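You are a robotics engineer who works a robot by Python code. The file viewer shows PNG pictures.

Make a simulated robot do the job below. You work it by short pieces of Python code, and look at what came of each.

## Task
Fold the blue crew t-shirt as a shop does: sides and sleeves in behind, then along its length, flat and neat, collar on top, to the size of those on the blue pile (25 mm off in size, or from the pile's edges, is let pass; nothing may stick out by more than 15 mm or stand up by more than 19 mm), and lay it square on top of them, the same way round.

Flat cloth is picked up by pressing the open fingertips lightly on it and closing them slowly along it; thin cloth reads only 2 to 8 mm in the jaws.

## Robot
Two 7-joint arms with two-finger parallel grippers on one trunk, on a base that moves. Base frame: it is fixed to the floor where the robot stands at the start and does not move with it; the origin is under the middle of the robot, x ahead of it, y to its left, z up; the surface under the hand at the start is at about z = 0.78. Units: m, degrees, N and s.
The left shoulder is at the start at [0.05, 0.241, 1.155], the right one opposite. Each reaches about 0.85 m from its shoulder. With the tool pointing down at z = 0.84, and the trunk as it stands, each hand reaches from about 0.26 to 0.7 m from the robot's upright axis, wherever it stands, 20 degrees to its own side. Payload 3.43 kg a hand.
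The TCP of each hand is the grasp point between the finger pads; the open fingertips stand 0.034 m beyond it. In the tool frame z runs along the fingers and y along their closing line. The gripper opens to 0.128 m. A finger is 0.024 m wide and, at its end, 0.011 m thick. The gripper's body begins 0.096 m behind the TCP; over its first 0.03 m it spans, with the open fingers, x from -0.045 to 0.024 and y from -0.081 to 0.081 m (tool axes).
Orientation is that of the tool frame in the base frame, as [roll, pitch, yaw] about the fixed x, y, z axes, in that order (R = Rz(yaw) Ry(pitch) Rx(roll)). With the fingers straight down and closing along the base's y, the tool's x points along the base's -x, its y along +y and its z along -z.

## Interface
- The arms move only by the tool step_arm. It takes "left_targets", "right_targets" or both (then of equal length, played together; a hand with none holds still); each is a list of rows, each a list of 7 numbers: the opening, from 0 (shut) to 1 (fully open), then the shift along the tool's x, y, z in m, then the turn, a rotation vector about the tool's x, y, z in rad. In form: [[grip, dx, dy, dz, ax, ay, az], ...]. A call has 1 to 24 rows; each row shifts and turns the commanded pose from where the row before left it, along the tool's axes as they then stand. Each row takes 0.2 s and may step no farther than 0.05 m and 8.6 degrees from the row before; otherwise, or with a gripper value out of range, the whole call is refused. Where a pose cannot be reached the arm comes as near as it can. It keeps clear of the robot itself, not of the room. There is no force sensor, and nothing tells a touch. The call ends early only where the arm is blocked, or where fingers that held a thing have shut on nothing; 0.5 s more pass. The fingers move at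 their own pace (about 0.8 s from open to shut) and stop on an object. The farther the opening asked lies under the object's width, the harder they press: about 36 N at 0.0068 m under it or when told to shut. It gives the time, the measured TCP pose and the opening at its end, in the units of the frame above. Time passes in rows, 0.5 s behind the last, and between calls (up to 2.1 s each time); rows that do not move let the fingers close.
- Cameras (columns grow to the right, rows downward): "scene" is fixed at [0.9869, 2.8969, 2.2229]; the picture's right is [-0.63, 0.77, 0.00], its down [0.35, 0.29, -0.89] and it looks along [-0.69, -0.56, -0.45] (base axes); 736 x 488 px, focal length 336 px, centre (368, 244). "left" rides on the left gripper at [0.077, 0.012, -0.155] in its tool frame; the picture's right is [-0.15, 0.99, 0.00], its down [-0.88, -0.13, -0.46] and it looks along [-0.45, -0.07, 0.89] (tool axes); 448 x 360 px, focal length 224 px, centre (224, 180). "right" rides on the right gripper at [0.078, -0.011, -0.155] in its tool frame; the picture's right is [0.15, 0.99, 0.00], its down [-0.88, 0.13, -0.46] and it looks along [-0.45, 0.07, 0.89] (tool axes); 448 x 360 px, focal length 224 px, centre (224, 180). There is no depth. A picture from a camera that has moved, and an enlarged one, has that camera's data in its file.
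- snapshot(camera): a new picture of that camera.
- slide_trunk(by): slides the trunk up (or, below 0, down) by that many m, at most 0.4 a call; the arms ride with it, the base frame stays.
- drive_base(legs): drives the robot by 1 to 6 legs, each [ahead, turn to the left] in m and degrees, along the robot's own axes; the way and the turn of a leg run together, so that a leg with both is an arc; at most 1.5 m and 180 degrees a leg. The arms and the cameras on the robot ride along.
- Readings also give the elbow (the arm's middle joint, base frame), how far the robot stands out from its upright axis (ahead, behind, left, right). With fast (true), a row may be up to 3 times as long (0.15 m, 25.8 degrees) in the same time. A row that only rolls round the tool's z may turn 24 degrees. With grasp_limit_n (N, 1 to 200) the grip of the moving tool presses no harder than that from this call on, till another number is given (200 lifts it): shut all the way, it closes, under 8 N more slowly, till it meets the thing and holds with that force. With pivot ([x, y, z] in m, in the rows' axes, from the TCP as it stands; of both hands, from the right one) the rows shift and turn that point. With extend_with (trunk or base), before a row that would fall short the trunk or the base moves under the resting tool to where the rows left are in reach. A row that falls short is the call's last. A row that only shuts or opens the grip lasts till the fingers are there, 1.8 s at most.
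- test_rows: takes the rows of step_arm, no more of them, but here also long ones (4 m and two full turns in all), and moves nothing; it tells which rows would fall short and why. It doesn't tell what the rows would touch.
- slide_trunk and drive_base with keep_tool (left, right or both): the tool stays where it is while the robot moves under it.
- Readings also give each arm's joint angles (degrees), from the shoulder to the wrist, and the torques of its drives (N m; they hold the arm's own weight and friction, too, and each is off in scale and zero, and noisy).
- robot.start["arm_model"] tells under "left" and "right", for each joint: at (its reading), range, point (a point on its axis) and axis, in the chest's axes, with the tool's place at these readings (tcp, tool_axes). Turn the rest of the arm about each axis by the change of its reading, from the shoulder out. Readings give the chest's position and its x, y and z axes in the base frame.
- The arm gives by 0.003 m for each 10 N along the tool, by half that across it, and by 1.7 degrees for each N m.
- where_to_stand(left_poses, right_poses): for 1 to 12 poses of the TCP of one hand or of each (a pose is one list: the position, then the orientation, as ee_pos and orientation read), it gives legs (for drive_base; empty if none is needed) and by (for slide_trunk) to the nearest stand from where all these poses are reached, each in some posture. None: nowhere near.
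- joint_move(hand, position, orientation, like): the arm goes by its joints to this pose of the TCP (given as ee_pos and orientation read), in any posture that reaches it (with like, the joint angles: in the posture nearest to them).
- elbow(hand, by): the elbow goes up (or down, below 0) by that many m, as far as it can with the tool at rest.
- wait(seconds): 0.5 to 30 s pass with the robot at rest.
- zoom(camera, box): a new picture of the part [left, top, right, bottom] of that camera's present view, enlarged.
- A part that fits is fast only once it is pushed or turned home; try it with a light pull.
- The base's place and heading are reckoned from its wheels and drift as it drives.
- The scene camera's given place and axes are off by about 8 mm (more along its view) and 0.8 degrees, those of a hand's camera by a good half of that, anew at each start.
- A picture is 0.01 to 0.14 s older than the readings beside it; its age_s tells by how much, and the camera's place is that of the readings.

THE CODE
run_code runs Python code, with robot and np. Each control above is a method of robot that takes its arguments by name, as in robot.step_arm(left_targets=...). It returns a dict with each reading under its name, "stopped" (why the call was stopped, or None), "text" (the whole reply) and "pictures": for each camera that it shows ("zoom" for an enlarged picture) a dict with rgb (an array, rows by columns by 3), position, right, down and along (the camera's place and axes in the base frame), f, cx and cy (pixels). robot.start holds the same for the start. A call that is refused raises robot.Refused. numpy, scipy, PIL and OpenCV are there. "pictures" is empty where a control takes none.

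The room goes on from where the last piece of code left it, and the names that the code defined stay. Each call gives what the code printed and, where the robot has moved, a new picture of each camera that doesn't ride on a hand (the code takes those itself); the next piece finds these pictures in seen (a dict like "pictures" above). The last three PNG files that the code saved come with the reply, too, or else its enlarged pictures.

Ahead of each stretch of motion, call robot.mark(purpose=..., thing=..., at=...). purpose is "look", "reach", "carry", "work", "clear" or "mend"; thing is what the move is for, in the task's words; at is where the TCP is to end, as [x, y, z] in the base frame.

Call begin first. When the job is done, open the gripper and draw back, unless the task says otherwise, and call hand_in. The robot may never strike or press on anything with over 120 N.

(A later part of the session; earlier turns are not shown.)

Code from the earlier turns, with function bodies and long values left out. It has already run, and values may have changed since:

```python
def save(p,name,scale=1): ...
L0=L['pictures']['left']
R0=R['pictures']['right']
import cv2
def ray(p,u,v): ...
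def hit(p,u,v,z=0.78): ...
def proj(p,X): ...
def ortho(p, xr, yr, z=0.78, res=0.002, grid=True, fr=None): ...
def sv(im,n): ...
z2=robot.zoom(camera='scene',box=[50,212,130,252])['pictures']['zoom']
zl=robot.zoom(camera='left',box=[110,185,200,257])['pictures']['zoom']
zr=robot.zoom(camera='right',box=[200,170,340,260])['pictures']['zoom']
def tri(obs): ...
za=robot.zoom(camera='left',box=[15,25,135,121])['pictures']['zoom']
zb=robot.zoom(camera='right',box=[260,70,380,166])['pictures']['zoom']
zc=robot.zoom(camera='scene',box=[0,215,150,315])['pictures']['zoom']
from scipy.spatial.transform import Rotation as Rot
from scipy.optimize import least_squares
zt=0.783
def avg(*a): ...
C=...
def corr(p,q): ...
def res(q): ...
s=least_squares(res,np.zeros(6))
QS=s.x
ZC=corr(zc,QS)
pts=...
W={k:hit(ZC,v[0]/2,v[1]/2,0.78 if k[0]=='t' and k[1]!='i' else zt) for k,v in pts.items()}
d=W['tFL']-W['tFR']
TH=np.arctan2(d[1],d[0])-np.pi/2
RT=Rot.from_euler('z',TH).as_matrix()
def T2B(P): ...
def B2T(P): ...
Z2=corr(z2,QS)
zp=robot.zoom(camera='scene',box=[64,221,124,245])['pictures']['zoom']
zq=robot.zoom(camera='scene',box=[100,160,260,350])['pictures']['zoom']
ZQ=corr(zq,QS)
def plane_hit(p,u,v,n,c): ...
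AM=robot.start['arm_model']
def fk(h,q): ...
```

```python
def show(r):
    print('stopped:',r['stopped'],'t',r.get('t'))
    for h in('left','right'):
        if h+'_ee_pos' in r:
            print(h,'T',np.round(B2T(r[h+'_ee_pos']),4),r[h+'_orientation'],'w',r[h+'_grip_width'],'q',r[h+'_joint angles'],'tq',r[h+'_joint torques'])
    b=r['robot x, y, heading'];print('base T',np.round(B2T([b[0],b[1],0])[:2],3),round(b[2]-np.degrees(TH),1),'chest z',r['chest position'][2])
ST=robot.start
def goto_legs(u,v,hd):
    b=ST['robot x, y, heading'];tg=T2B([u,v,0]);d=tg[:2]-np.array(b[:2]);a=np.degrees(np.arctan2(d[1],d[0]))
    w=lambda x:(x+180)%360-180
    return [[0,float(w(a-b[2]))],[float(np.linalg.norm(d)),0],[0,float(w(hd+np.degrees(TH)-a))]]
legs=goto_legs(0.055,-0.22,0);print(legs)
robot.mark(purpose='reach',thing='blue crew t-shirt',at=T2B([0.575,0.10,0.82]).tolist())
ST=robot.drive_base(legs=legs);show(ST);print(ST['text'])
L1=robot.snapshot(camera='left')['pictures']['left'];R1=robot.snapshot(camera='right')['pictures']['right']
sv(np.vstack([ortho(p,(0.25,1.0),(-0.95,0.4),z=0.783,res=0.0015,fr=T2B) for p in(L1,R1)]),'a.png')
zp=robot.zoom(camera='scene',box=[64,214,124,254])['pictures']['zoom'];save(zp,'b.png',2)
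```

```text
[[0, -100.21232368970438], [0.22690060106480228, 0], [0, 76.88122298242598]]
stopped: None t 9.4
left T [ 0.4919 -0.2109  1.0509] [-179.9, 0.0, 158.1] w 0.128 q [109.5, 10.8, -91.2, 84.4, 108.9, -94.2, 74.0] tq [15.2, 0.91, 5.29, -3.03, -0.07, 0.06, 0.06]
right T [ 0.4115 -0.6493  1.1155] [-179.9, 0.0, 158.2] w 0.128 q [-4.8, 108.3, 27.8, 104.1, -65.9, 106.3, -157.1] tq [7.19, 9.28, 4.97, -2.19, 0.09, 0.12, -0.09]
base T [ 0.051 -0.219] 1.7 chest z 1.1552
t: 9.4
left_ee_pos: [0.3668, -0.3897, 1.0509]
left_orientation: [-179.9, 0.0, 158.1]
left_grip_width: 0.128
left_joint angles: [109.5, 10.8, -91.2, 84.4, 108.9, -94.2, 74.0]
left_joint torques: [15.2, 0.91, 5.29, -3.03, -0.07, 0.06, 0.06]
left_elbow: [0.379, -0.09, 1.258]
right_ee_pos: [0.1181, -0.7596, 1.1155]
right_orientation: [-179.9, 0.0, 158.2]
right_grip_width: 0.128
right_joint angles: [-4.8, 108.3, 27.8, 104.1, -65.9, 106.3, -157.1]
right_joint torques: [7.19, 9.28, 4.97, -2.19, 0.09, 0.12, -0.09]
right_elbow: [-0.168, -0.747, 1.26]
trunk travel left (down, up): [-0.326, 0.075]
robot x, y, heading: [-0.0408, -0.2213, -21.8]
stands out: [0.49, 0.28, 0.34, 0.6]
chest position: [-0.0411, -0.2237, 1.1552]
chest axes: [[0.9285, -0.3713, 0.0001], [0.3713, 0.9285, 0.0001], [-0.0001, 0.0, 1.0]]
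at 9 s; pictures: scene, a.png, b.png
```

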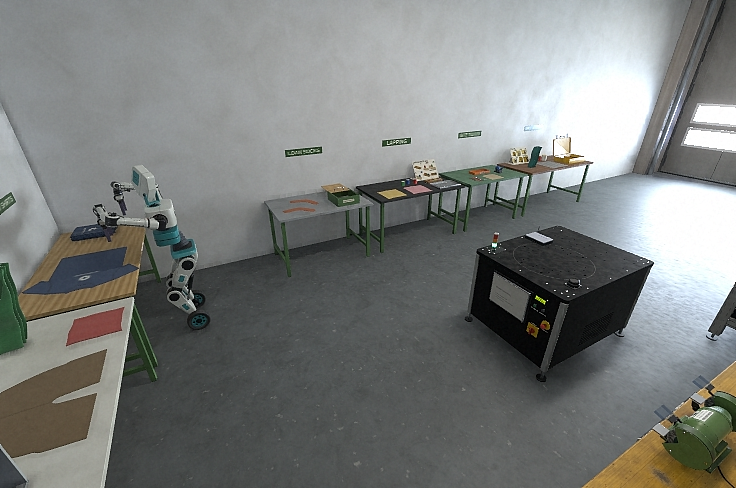

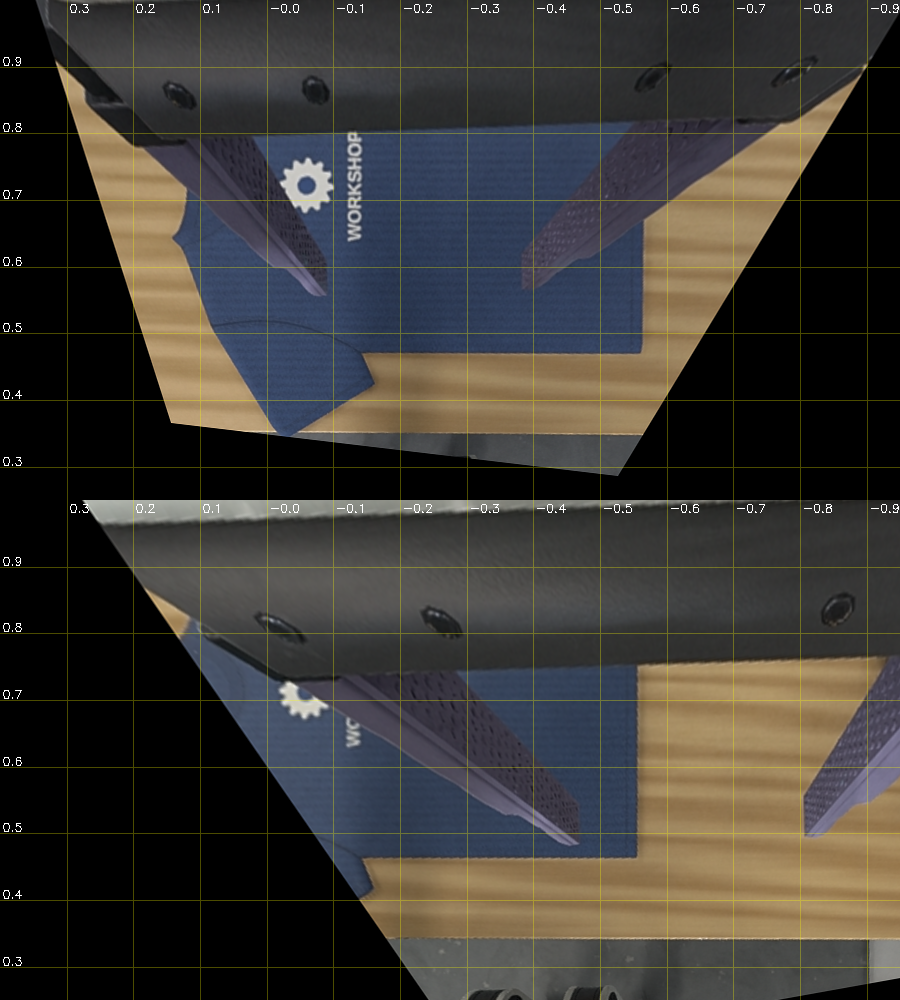

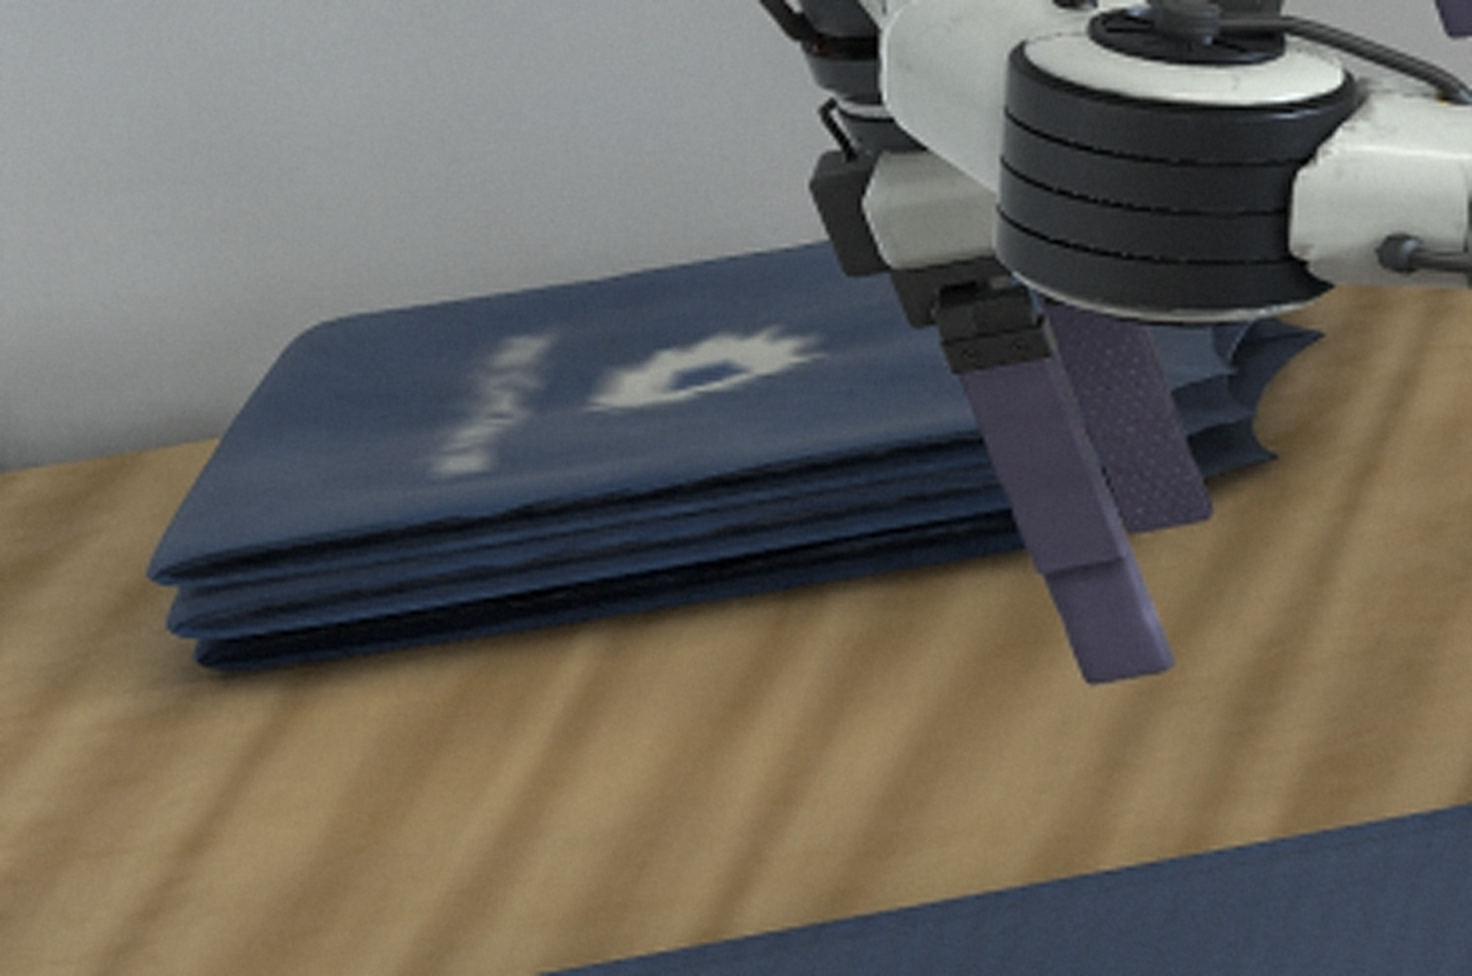

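```python
from scipy.spatial.transform import Slerp
def Rdown(psi,lean=0,lean_dir=0):
    # tool x toward angle psi (table frame); fingers lean by 'lean' deg toward direction lean_dir
    x=np.array([np.cos(np.radians(psi)),np.sin(np.radians(psi)),0]);zz=np.array([0,0,-1.]);M=np.stack([x,np.cross(zz,x),zz],1)
    d=np.array([np.cos(np.radians(lean_dir)),np.sin(np.radians(lean_dir)),0])
    return Rot.from_rotvec(np.cross(zz,d)*np.radians(lean)).as_matrix()@M
def meas(h,r=None):
    r=r or ST
    return B2T(r[h+'_ee_pos']),RT.T@Rot.from_euler('xyz',r[h+'_orientation'],degrees=True).as_matrix()
CMD={h:[*meas(h),1.0] for h in('left','right')}
def resync():
    for h in CMD: CMD[h][0],CMD[h][1]=meas(h)
def seg(a,b,n,ease=True):
    s=np.arange(1,n+1)/n
    if ease: s=0.5*s+0.5*(1-np.cos(np.pi*s))/2
    sl=Slerp([0,1],Rot.from_matrix([a[1],b[1]]))
    return [[np.array(a[0])+(np.array(b[0])-a[0])*k,sl(min(k,1)).as_matrix(),a[2]+(b[2]-a[2])*k] for k in s]
def rows_of(h,poses,start=None):
    p,R,_=start or CMD[h];out=[]
    for q,S,g in poses:
        out.append([float(np.clip(g,0,1))]+(R.T@(np.array(q)-p)).tolist()+Rot.from_matrix(R.T@S).as_rotvec().tolist());p,R=np.array(q),S
    return out
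def play(L=None,R=None,test=False,quiet=False,**kw):
    global ST
    P={h:x for h,x in(('left',L),('right',R)) if x}
    n=len(next(iter(P.values())))
    if test:
        k=int(np.ceil(n/24));idx=list(range(n-1,-1,-k))[::-1]
        r=robot.test_rows(**{h+'_targets':rows_of(h,[x[i] for i in idx]) for h,x in P.items()});print(r['text']);return r
    for i in range(0,n,24):
        r=robot.step_arm(**{h+'_targets':rows_of(h,x[i:i+24]) for h,x in P.items()},**kw);ST=r
        for h,x in P.items(): CMD[h]=list(x[i:i+24][-1])
        if r['stopped']: print(r['text']);break
    if not quiet: show(r)
    for h in P:
        p,Rm=meas(h);print(h,'err mm',np.round((p-CMD[h][0])*1000,1),'deg',np.round(np.degrees(Rot.from_matrix(Rm@CMD[h][1].T).as_rotvec()),1))
    return r
def snap(c): return robot.snapshot(camera=c)['pictures'][c]
G=lambda w:w/0.128
Lm=[np.array([0.53,-0.04,1.02]),Rdown(130),0.85];Rm_=[np.array([0.49,-0.62,1.08]),Rdown(130,24,-52),0.95]
Lp=seg(CMD['left'],Lm,9);Rp=seg(CMD['right'],Rm_,9)
Le=[np.array([0.578,0.095,0.87]),Rdown(90),G(0.05)];Re=[np.array([0.578,-0.538,0.87]),Rdown(90),G(0.05)]
play(Lp+seg(Lm,Le,9),Rp+seg(Rm_,Re,9),test=True)
```

```text
every row is in reach
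at 9 s; pictures: scene
```

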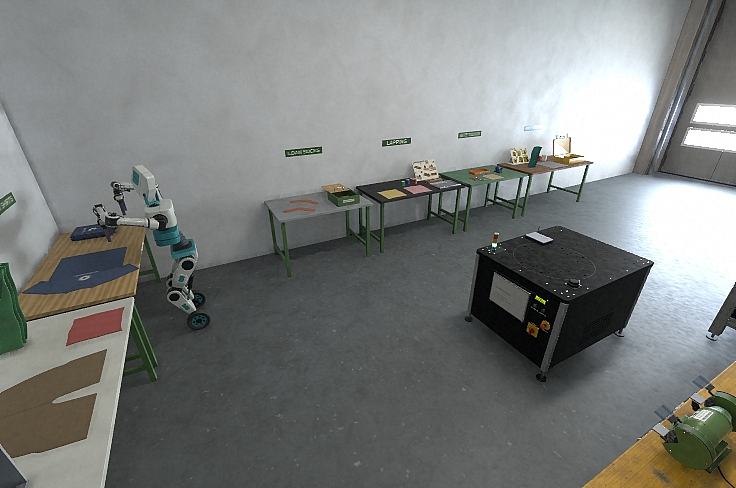

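```python
robot.mark(purpose='reach',thing='blue crew t-shirt',at=T2B([0.578,0.095,0.87]).tolist())
r=play(Lp,Rp)
L2=snap('left');R2=snap('right');save(R2,'a.png',2);save(L2,'b.png',2)
zp2=robot.zoom(camera='scene',box=[64,214,124,254])['pictures']['zoom'];save(zp2,'c.png',2)
```

```text
stopped: None t 11.9
left T [ 0.5301 -0.0396  1.0201] [179.9, 0.1, 106.3] w 0.1089 q [102.7, 35.9, -89.4, 92.4, 100.6, -97.5, 5.4] tq [14.87, 0.0, 5.52, -1.79, -0.09, 0.11, 0.08]
right T [ 0.4907 -0.6196  1.08  ] [-179.0, 24.1, 106.8] w 0.121 q [-15.4, 124.6, 25.5, 115.0, -81.4, 82.3, -89.9] tq [8.6, 6.65, 4.74, -3.06, -0.32, 0.08, -0.15]
base T [ 0.051 -0.219] 1.7 chest z 1.155
left err mm [0.1 0.4 0.1] deg [-0.  -0.1 -0.2]
right err mm [0.7 0.4 0. ] deg [-0.2  0.   0.1]
at 12 s; pictures: scene, a.png, b.png, c.png
```

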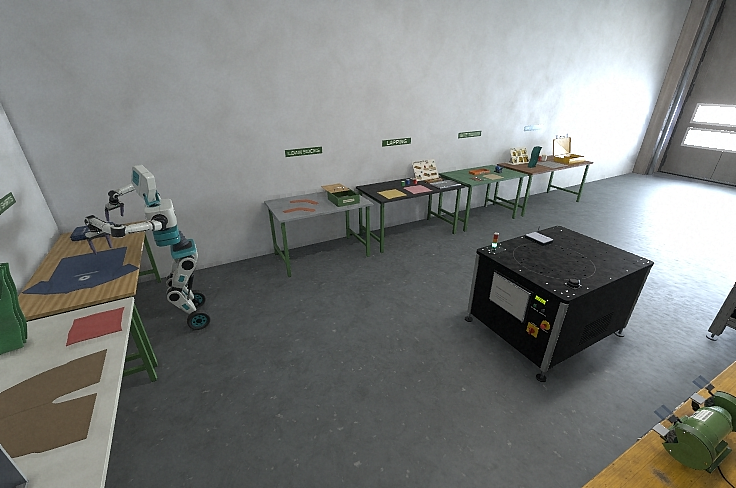

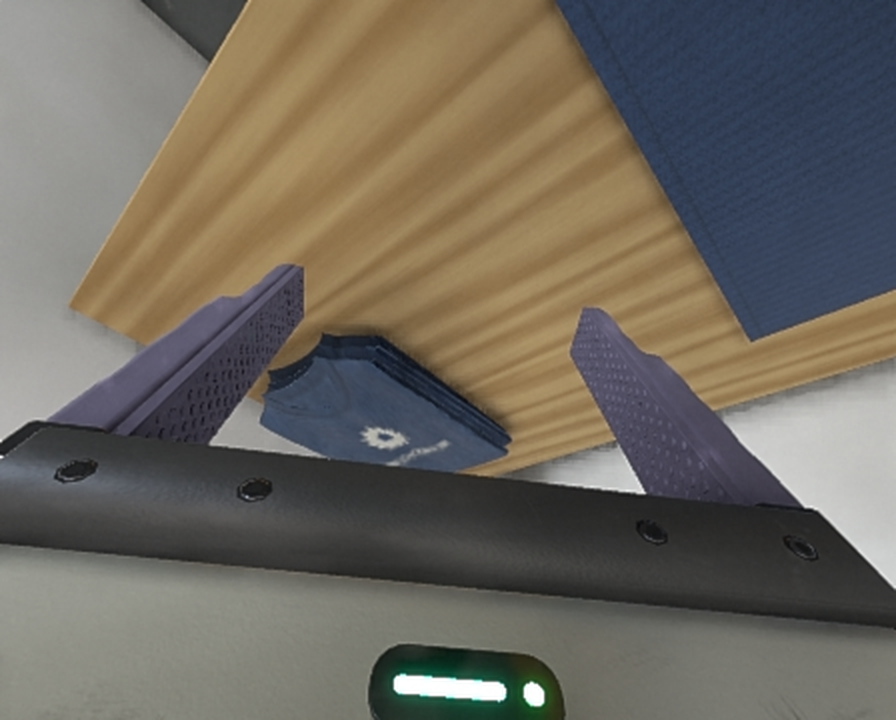

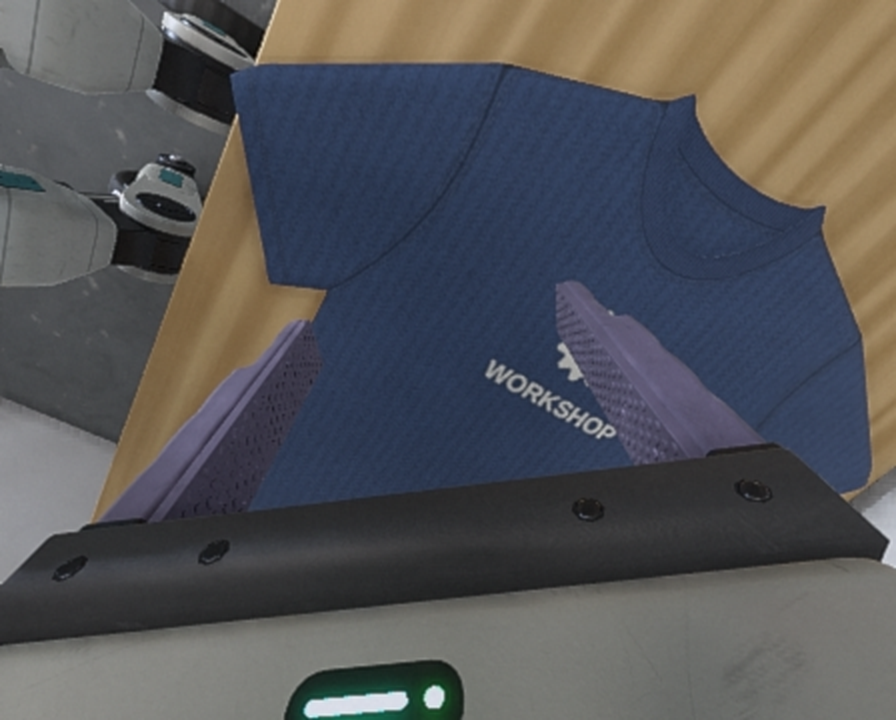

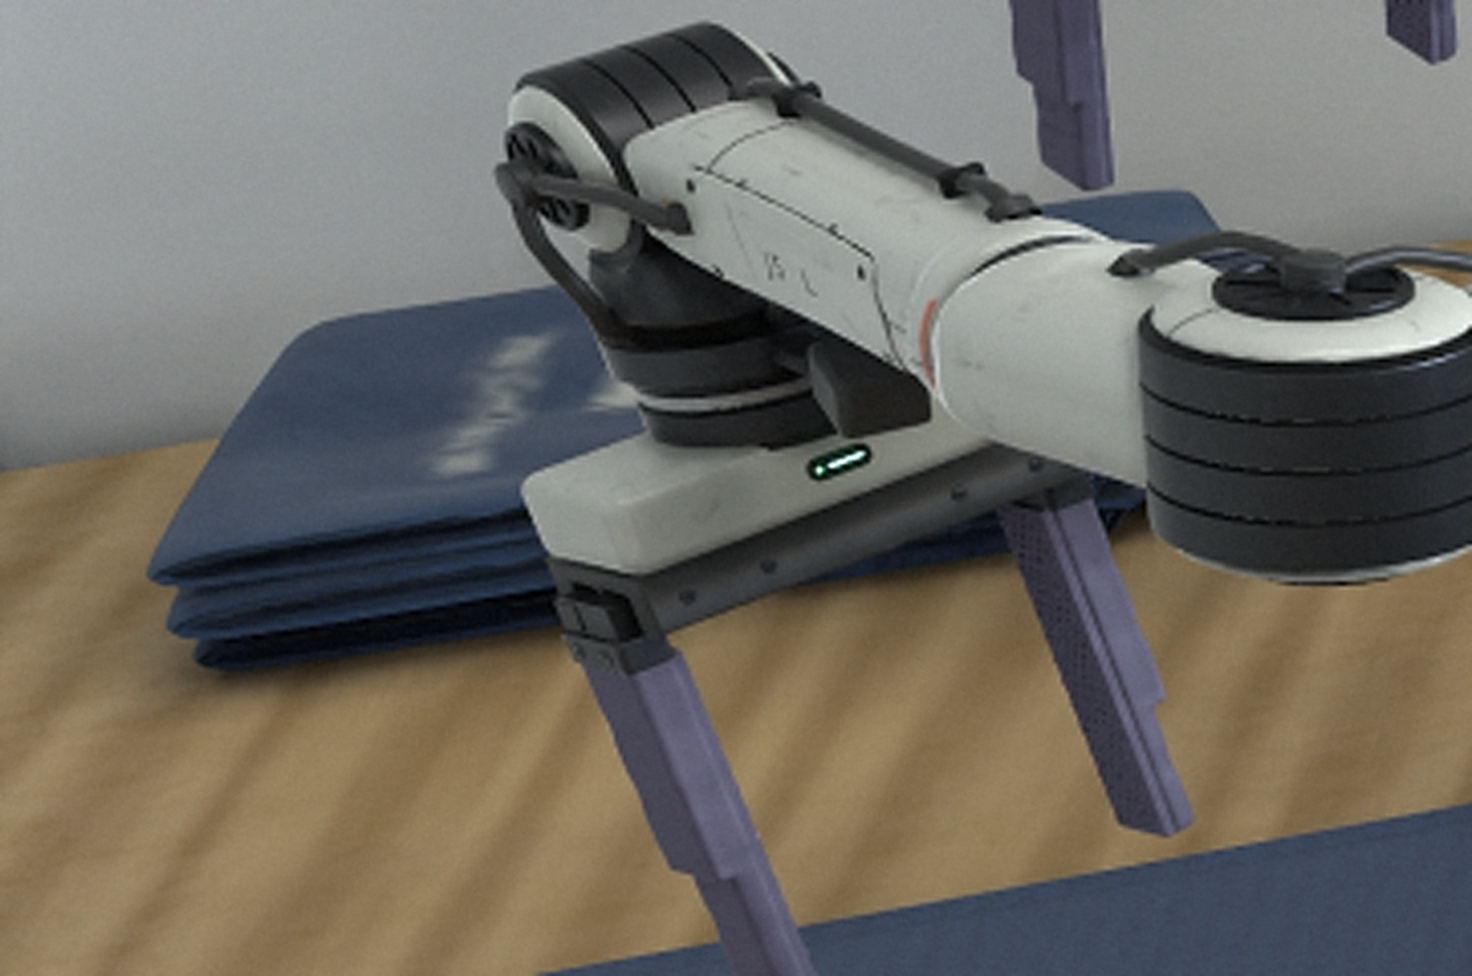

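```python
zr2=robot.zoom(camera='right',box=[122,150,262,250])['pictures']['zoom'];save(zr2,'a.png',3)
zr3=robot.zoom(camera='right',box=[122,160,202,224])['pictures']['zoom'];save(zr3,'c.png',2)
sv(np.hstack([ortho(zr2,(0.5,1.05),(-1.3,-0.8),z=0.835,res=0.001,fr=T2B),ortho(L2,(0.3,0.85),(-0.3,0.25),z=0.783,res=0.001,fr=T2B)]),'b.png')
```

```text
at 12 s; pictures: a.png, c.png, b.png
```

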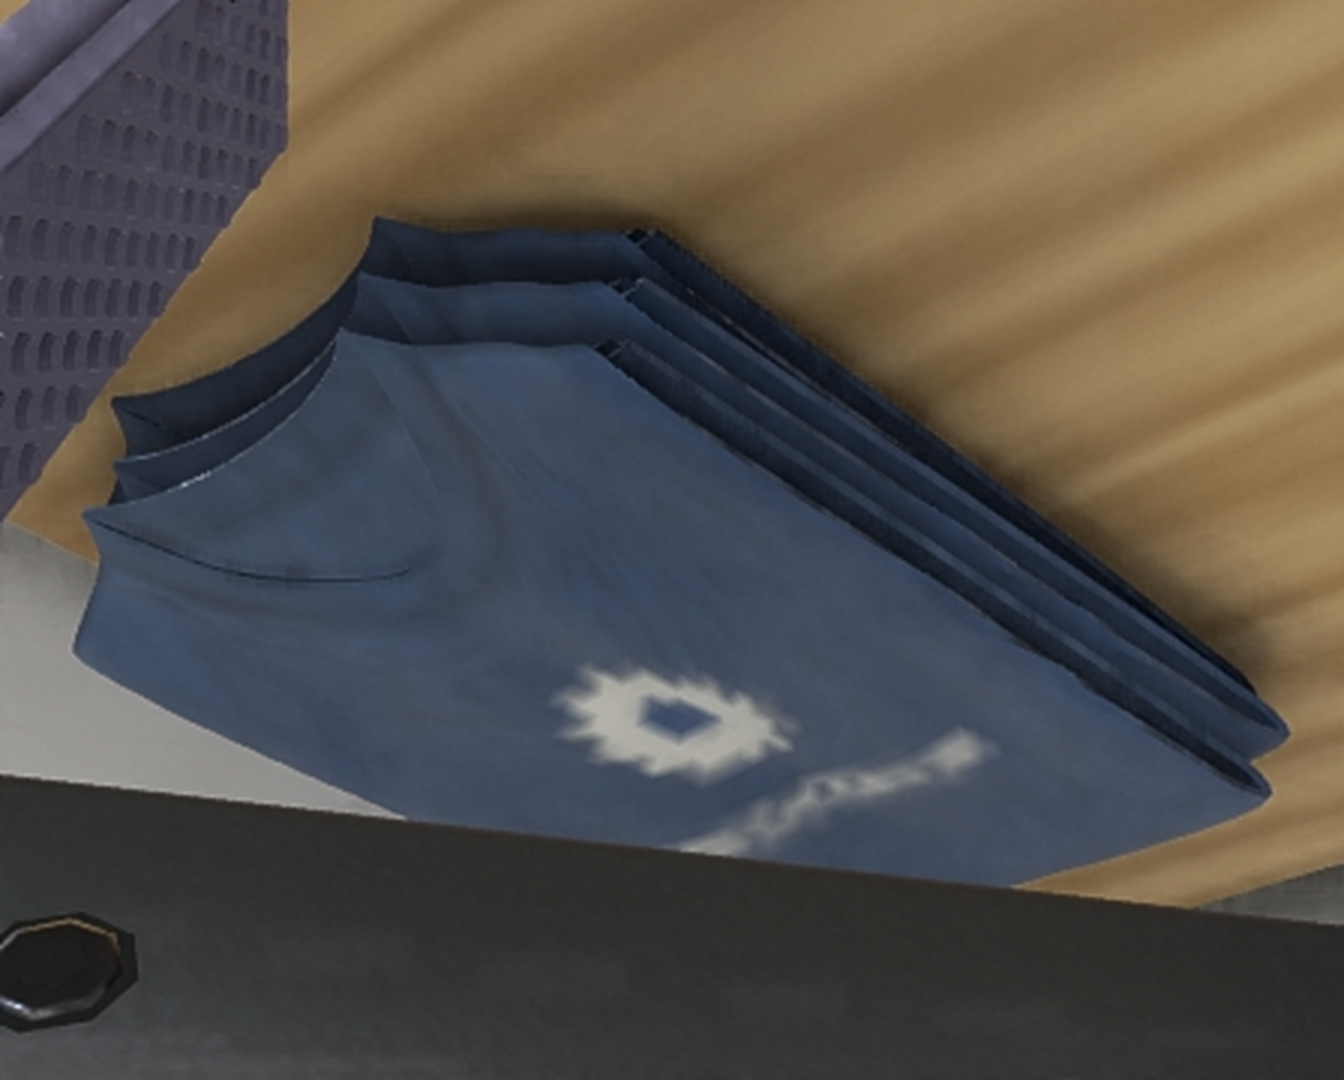

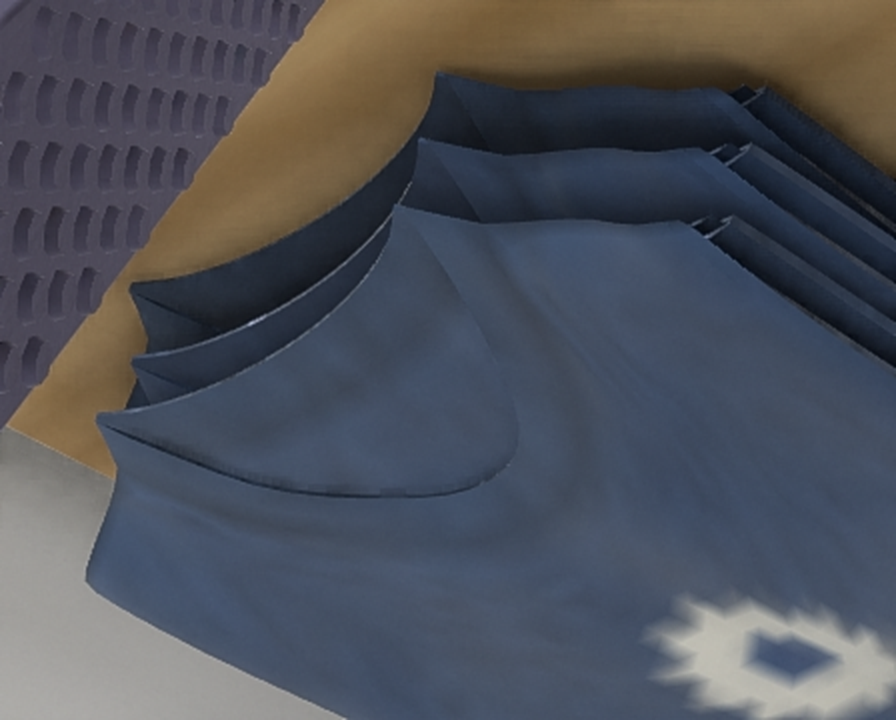

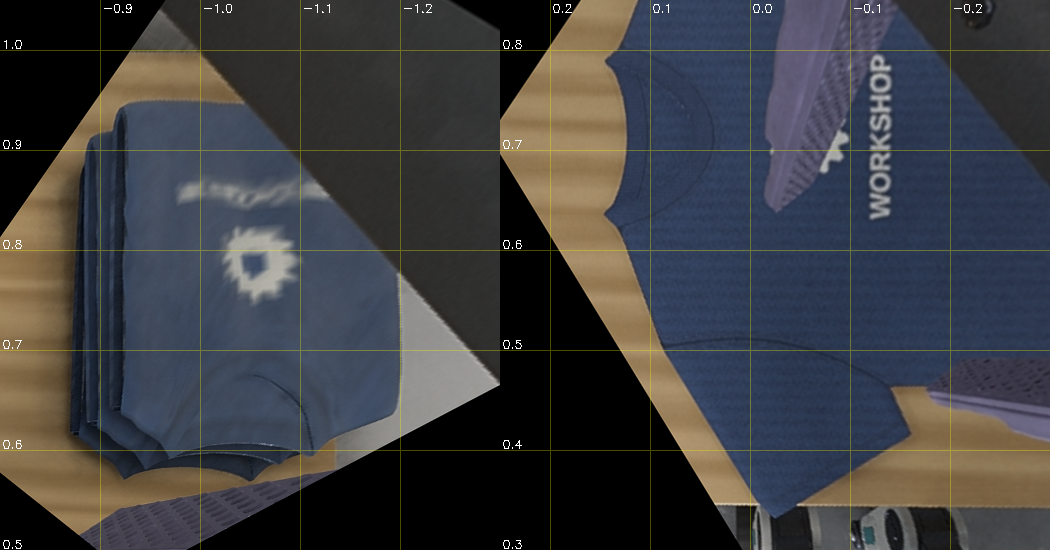

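```python
Le=[np.array([0.575,0.09,0.865]),Rdown(90),G(0.046)];Re=[np.array([0.575,-0.536,0.865]),Rdown(90),G(0.046)]
r=play(seg(CMD['left'],Le,8),seg(CMD['right'],Re,8))
L3=snap('left');R3=snap('right');save(R3,'a.png',2);save(L3,'b.png',2)
sv(np.hstack([ortho(L3,(0.35,0.8),(-0.15,0.25),z=0.783,res=0.001,fr=T2B),ortho(R3,(0.35,0.8),(-0.75,-0.35),z=0.783,res=0.001,fr=T2B)]),'c.png')
```

```text
stopped: None t 14.0
left T [0.5748 0.0904 0.8651] [-179.8, 0.2, 66.7] w 0.046 q [86.8, 46.2, -95.0, 81.1, 89.2, -82.5, -56.4] tq [14.79, 0.5, 5.53, -0.9, -0.18, 0.22, 0.08]
right T [ 0.5754 -0.5361  0.8648] [-179.7, 0.0, 66.4] w 0.0458 q [-63.1, 140.0, 35.1, 85.0, -62.1, 58.3, -61.4] tq [14.34, 2.39, 3.73, -2.84, -0.01, 0.02, -0.08]
base T [ 0.051 -0.219] 1.7 chest z 1.1554
left err mm [-0.2  0.4  0.1] deg [-0.2  0.2  0.2]
right err mm [ 0.4 -0.1 -0.2] deg [ 0.   0.3 -0.1]
at 14 s; pictures: scene, a.png, b.png, c.png
```

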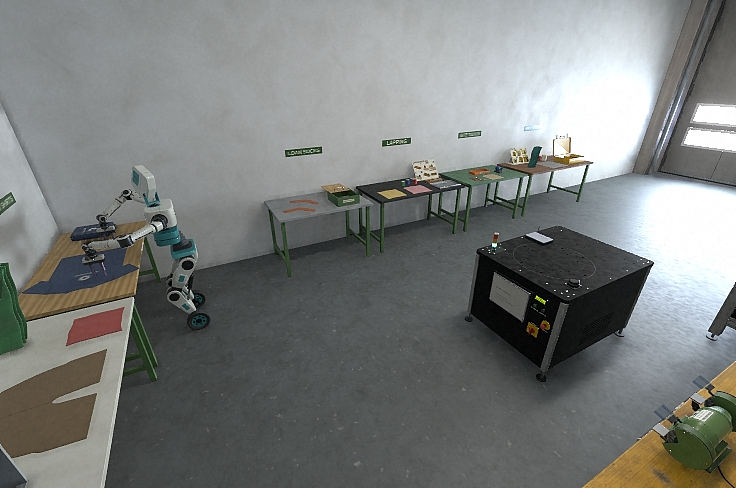

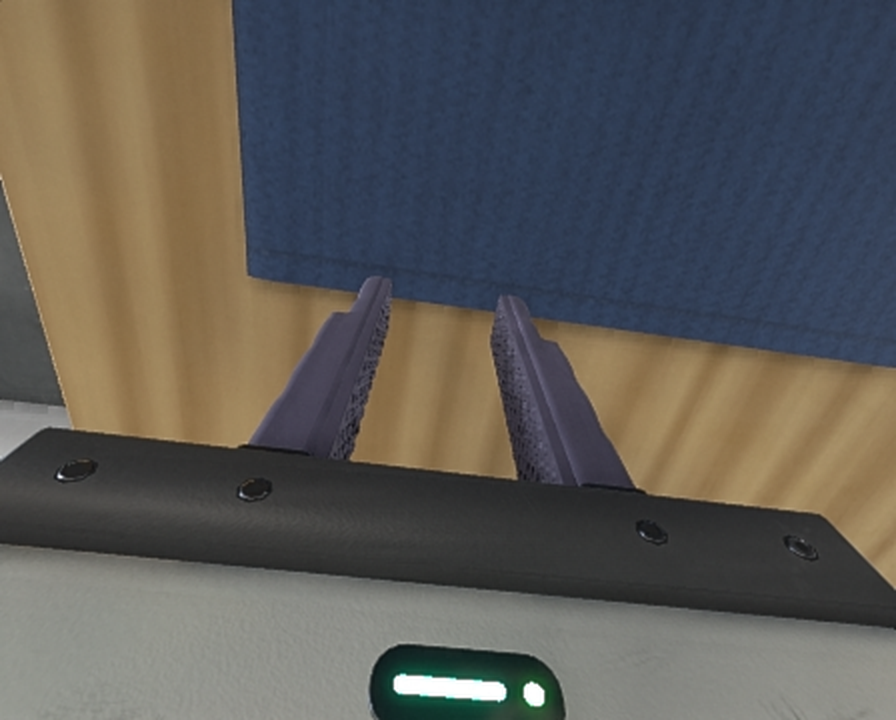

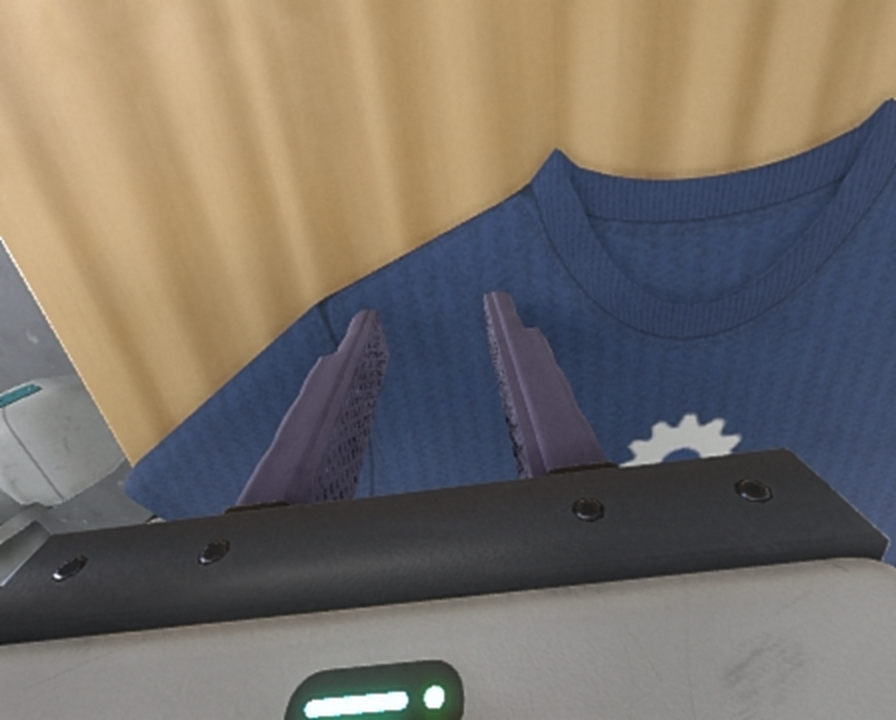

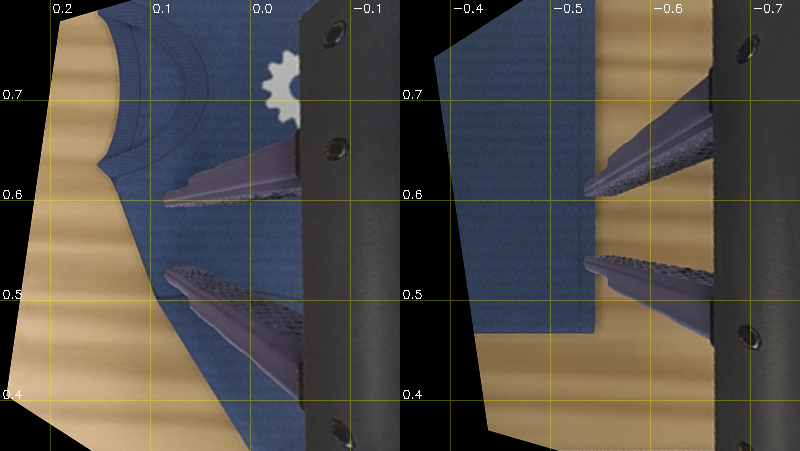

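```python
def camT(p,h):
    # tool rotation from camera axes
    return np.stack([p['right'],p['down'],p['along']],1)
def fix(p,q):
    M=np.stack([p['right'],p['down'],p['along']],1);M2=M@Rot.from_rotvec(q[:3]).as_matrix();o=dict(p)
    o['right'],o['down'],o['along']=M2.T;o['position']=np.array(p['position'])+M@q[3:6];return o
def o2px(p,c,r): return proj(p,T2B([1.0-r*0.0015,0.4-c*0.0015,0.783]))[0]
H=lambda *a:np.array(a)/2
OB=[('l',L2,0,'tip',H(231,74)),('l',L2,0,'low',H(270,283)),('l',L2,0,'pit',H(327,290)),('l',L2,0,'shN',H(510,64)),('l',L2,0,'colN',H(694,95)),('l',L2,0,'colF',H(825,206)),
('l',L3,0,'colN',H(557,149)),('l',L3,0,'shN',H(322,300)),('l',L3,0,'colF',H(892,98)),('r',R3,0,'hemN',H(248,275)),
('l',L1,0,'hemN',o2px(L1,641,353)),('l',L1,0,'colN',o2px(L1,172,237)),('l',L1,0,'low',o2px(L1,374,383)),('l',L1,0,'pit',o2px(L1,362,352)),
('r',R1,0,'hemN',o2px(R1,637,357)),('r',R1,0,'low',o2px(R1,373,388)),('r',R1,0,'pit',o2px(R1,361,357)),
('l',za,1,'tip',H(742,107)),('l',za,1,'low',H(107,348)),('l',za,1,'pit',H(222,575)),('r',zb,1,'tip',H(767,235)),('r',zb,1,'low',H(193,238)),('r',zb,1,'pit',H(147,413)),
('r',R0,1,'hemN',H(179,1)),('l',zl,1,'colN',H(753,281)),('l',L0,1,'shN',H(336,306))]
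names=sorted({o[3] for o in OB})
X0={n:B2T([hit(o[1],*o[4],0.783) for o in OB if o[3]==n][0])[:2] for n in names}
FT=[]
for c,p,h,pix in(('l',L3,'left',[H(378,310),H(484,293)]),('r',R3,'right',[H(391,279),H(499,296)])):
    P,Rr=meas(h)
    for s_,px in zip((-1,1),pix): FT.append((c,p,P,Rr,s_*0.023,px))
def res(x):
    q={'l':x[:6],'r':x[6:12]};zc_=x[12];od=x[13:16];X=x[17:].reshape(-1,2);r=[]
    for c,p,old,n,px in OB:
        P=np.array([*X[names.index(n)],zc_])
        if old: P=Rot.from_euler('z',od[2]).apply(P)+[od[0],od[1],0]
        r+=list((proj(fix(p,q[c]),T2B(P))[0]-px)/(0.6*p['f']/223.6))
    for c,p,P,Rr,y,px in FT: r+=list((proj(fix(p,q[c]),T2B(P+Rr@[x[16],y,0.033]))[0]-px)/1.0)
    for c in q: r+=list(q[c][:3]/0.008)+list(q[c][3:]/0.004)
    return r+list(od/0.02)+[(x[16]-0.011)/0.002]
s=least_squares(res,np.r_[np.zeros(12),0.783,0,0,0,0.011,np.ravel([X0[n] for n in names])]);x=s.x
cov=np.linalg.inv(s.jac.T@s.jac)
print(np.degrees(x[:3]),x[3:6],np.degrees(x[6:9]),x[9:12],'z',x[12],np.sqrt(cov[12,12]),x[13:17]);print(np.round(s.fun,1))
print({n:np.round(v,4) for n,v in zip(names,x[17:].reshape(-1,2))})
QC={'left':x[:6],'right':x[6:12]}
```

```text
[0.50021101 0.67511996 0.01357695] [0.00361905 0.00037011 0.0024554 ] [-0.30030897  0.20043017 -0.0704203 ] [0.00200726 0.00318054 0.00386423] z 0.7805671727242489 0.0022490931352920117 [-0.00498748 -0.0042638   0.00899898  0.01270179]
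[ 0.9 -0.3  0.7 -0.3  0.   0.6 -0.7  0.5  0.6  0.4  0.2  0.3 -0.1 -0.1
 -0.2 -0.1 -0.2 -0.1  0.1  0.3  0.2  0.1 -0.  -0.3 -0.7 -0.4  0.5 -0.9
  0.9 -0.1 -0.8 -0.1  0.2 -0.4 -0.6 -0.6  0.3 -0.2 -0.7  0.5  0.2  0.1
  0.5  0.2  0.2  0.8 -0.2 -0.2 -0.3 -0.6  0.7  1.   0.6 -0.4 -0.5  1.
  0.2  0.2 -0.9 -0.7  1.1  1.5  0.   0.9  0.1  0.6 -0.7  0.4 -0.2  0.5
  0.8  1.  -0.2 -0.2  0.4  0.9]
{'colF': array([0.7969, 0.1539]), 'colN': array([0.6425, 0.1536]), 'hemN': array([ 0.4707, -0.5493]), 'low': array([ 0.4236, -0.1533]), 'pit': array([ 0.4697, -0.1338]), 'shN': array([0.5106, 0.095 ]), 'tip': array([ 0.3393, -0.018 ])}
at 14 s; pictures: none, as the robot has not moved
```

```python
from scipy.interpolate import PchipInterpolator
def tipPose(u,v,z,lean,g,psi=90,ld=0):
    Rr=Rdown(psi,lean,ld);return [np.array([u,v,z])-0.034*Rr[:,2],Rr,g]
def curve(keys):
    # keys: (row, values...)
    k=np.array(keys,float);f=PchipInterpolator(k[:,0],k[:,1:]);return f(np.arange(k[0,0]+1,k[-1,0]+0.5))
VL,VR=0.097,-0.533
up=curve([(0,0.58,0.779,0),(3,0.585,0.81,2),(8,0.625,0.92,15),(14,0.70,1.02,28)])
dn=curve([(0,0.70,1.02,28),(3,0.675,0.995,28),(11,0.56,0.875,28),(18,0.46,0.803,30),(21,0.43,0.792,30)])
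Lt=[tipPose(0.58,VL,0.779,0,0.3)]+[tipPose(u,VL,z,a,0) for u,z,a in np.vstack([up,dn])]
Rt_=[tipPose(0.58,VR,0.779,0,0.3)]+[tipPose(u,VR,z,a,0) for u,z,a in np.vstack([up,dn])]
r=play(Lt,Rt_,test=True)
print(ST['right_elbow'],ST['left_elbow'])
```

```text
every row is in reach
[0.055, -0.727, 1.252] [0.385, 0.092, 1.141]
at 14 s; pictures: scene
```

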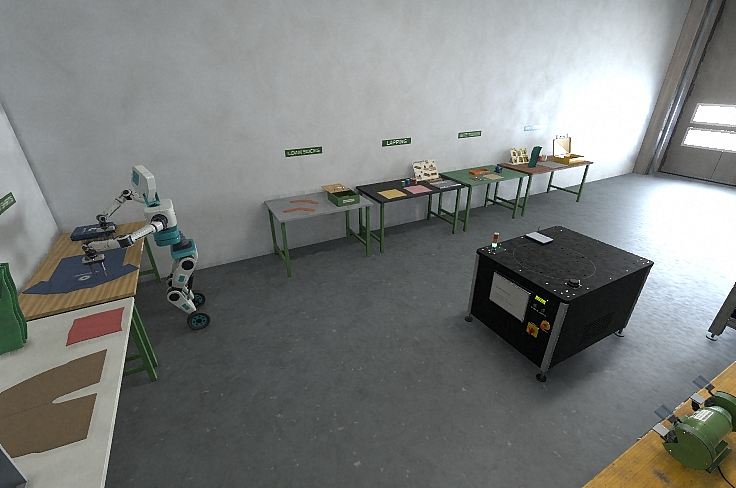

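```python
robot.mark(purpose='reach',thing='blue crew t-shirt',at=T2B([0.58,VL,0.813]).tolist())
g=G(0.046)
r=play(seg(CMD['left'],tipPose(0.58,VL,0.779,0,g),7),seg(CMD['right'],tipPose(0.58,VR,0.779,0,g),7))
def handzoom(name='a.png',box=[144,100,304,228]):
    a=robot.zoom(camera='left',box=box)['pictures']['zoom'];b=robot.zoom(camera='right',box=box)['pictures']['zoom']
    sv(cv2.resize(np.hstack([a['rgb'],b['rgb']]).astype(np.uint8),None,fx=1.6,fy=1.6,interpolation=cv2.INTER_CUBIC),name);return a,b
_=handzoom()
```

```text
stopped: None t 15.8
left T [0.5801 0.0963 0.8162] [180.0, 0.3, 66.2] w 0.046 q [82.9, 44.4, -97.9, 76.7, 88.2, -76.2, -59.2] tq [13.12, 1.48, 3.88, -1.17, -0.45, 0.33, 0.04]
right T [ 0.5792 -0.5334  0.817 ] [179.8, 0.0, 66.5] w 0.0458 q [-66.4, 146.7, 26.5, 82.0, -54.7, 47.9, -65.0] tq [11.93, 1.58, 2.05, -1.84, 0.18, 0.15, -0.07]
base T [ 0.051 -0.219] 1.7 chest z 1.1553
left err mm [ 0.1 -0.7  3.2] deg [-0.3  0.  -0.3]
right err mm [-0.8 -0.4  4. ] deg [ 0.  -0.2  0. ]
at 16 s; pictures: scene, a.png
```

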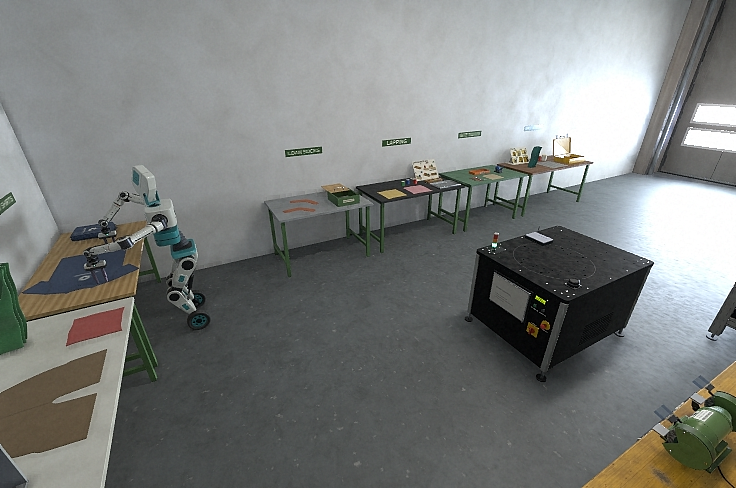

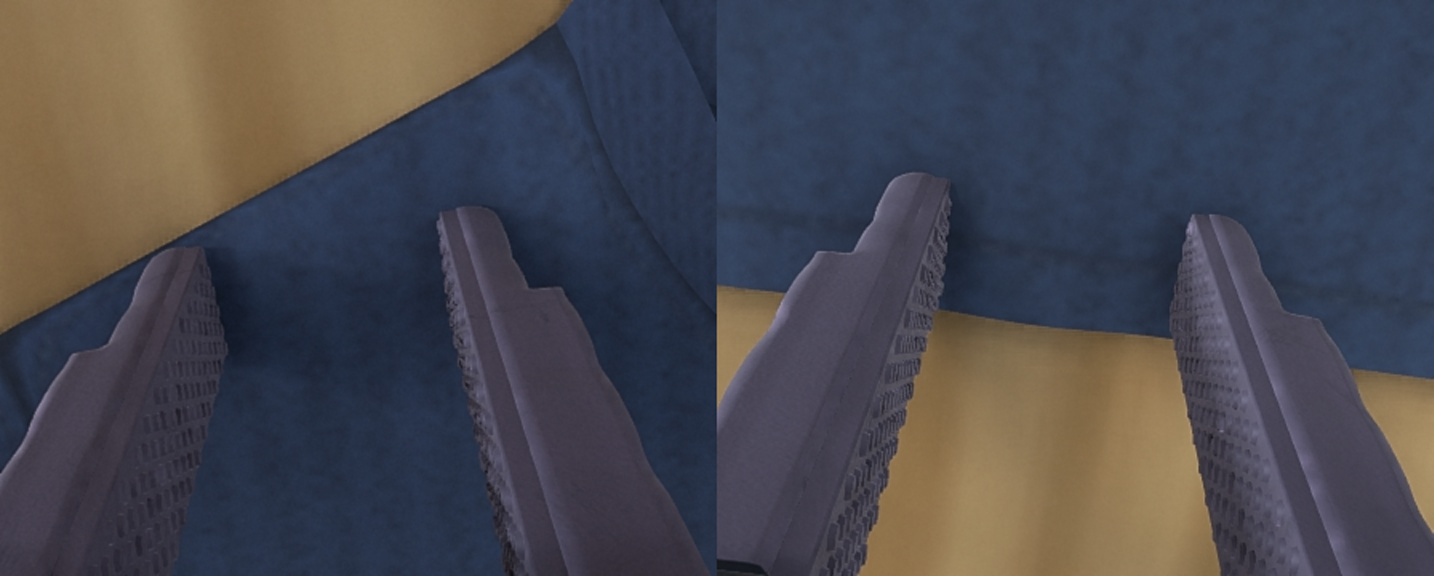

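```python
robot.mark(purpose='work',thing='blue crew t-shirt',at=T2B([0.58,VL,0.813]).tolist())
def gripseq(h,ws): return [[CMD[h][0],CMD[h][1],G(w)] for w in ws]
ws=list(np.linspace(0.046,0,9)[1:])+[0]
r=play(gripseq('left',ws),gripseq('right',ws))
_=handzoom()
def scene(name='s.png',box=[10,205,160,305],k=2):
    p=robot.zoom(camera='scene',box=box)['pictures']['zoom'];save(p,name,k);return corr(p,QS)
_=scene()
```

```text
stopped: None t 24.2
left T [0.5809 0.0964 0.8163] [180.0, 0.1, 66.3] w 0.0055 q [82.9, 44.3, -97.8, 76.6, 88.1, -76.3, -59.1] tq [12.63, 1.32, 3.5, -1.35, -0.42, 0.04, 0.06]
right T [ 0.5791 -0.5334  0.817 ] [179.5, -0.2, 66.4] w 0.0055 q [-66.2, 146.4, 26.4, 82.4, -54.8, 47.5, -64.9] tq [12.26, 1.73, 1.96, -2.44, 0.0, 0.16, -0.13]
base T [ 0.051 -0.219] 1.7 chest z 1.1551
left err mm [ 0.9 -0.6  3.3] deg [-0.1  0.  -0.2]
right err mm [-0.9 -0.4  4. ] deg [ 0.2 -0.5 -0.1]
at 24 s; pictures: scene, a.png, s.png
```

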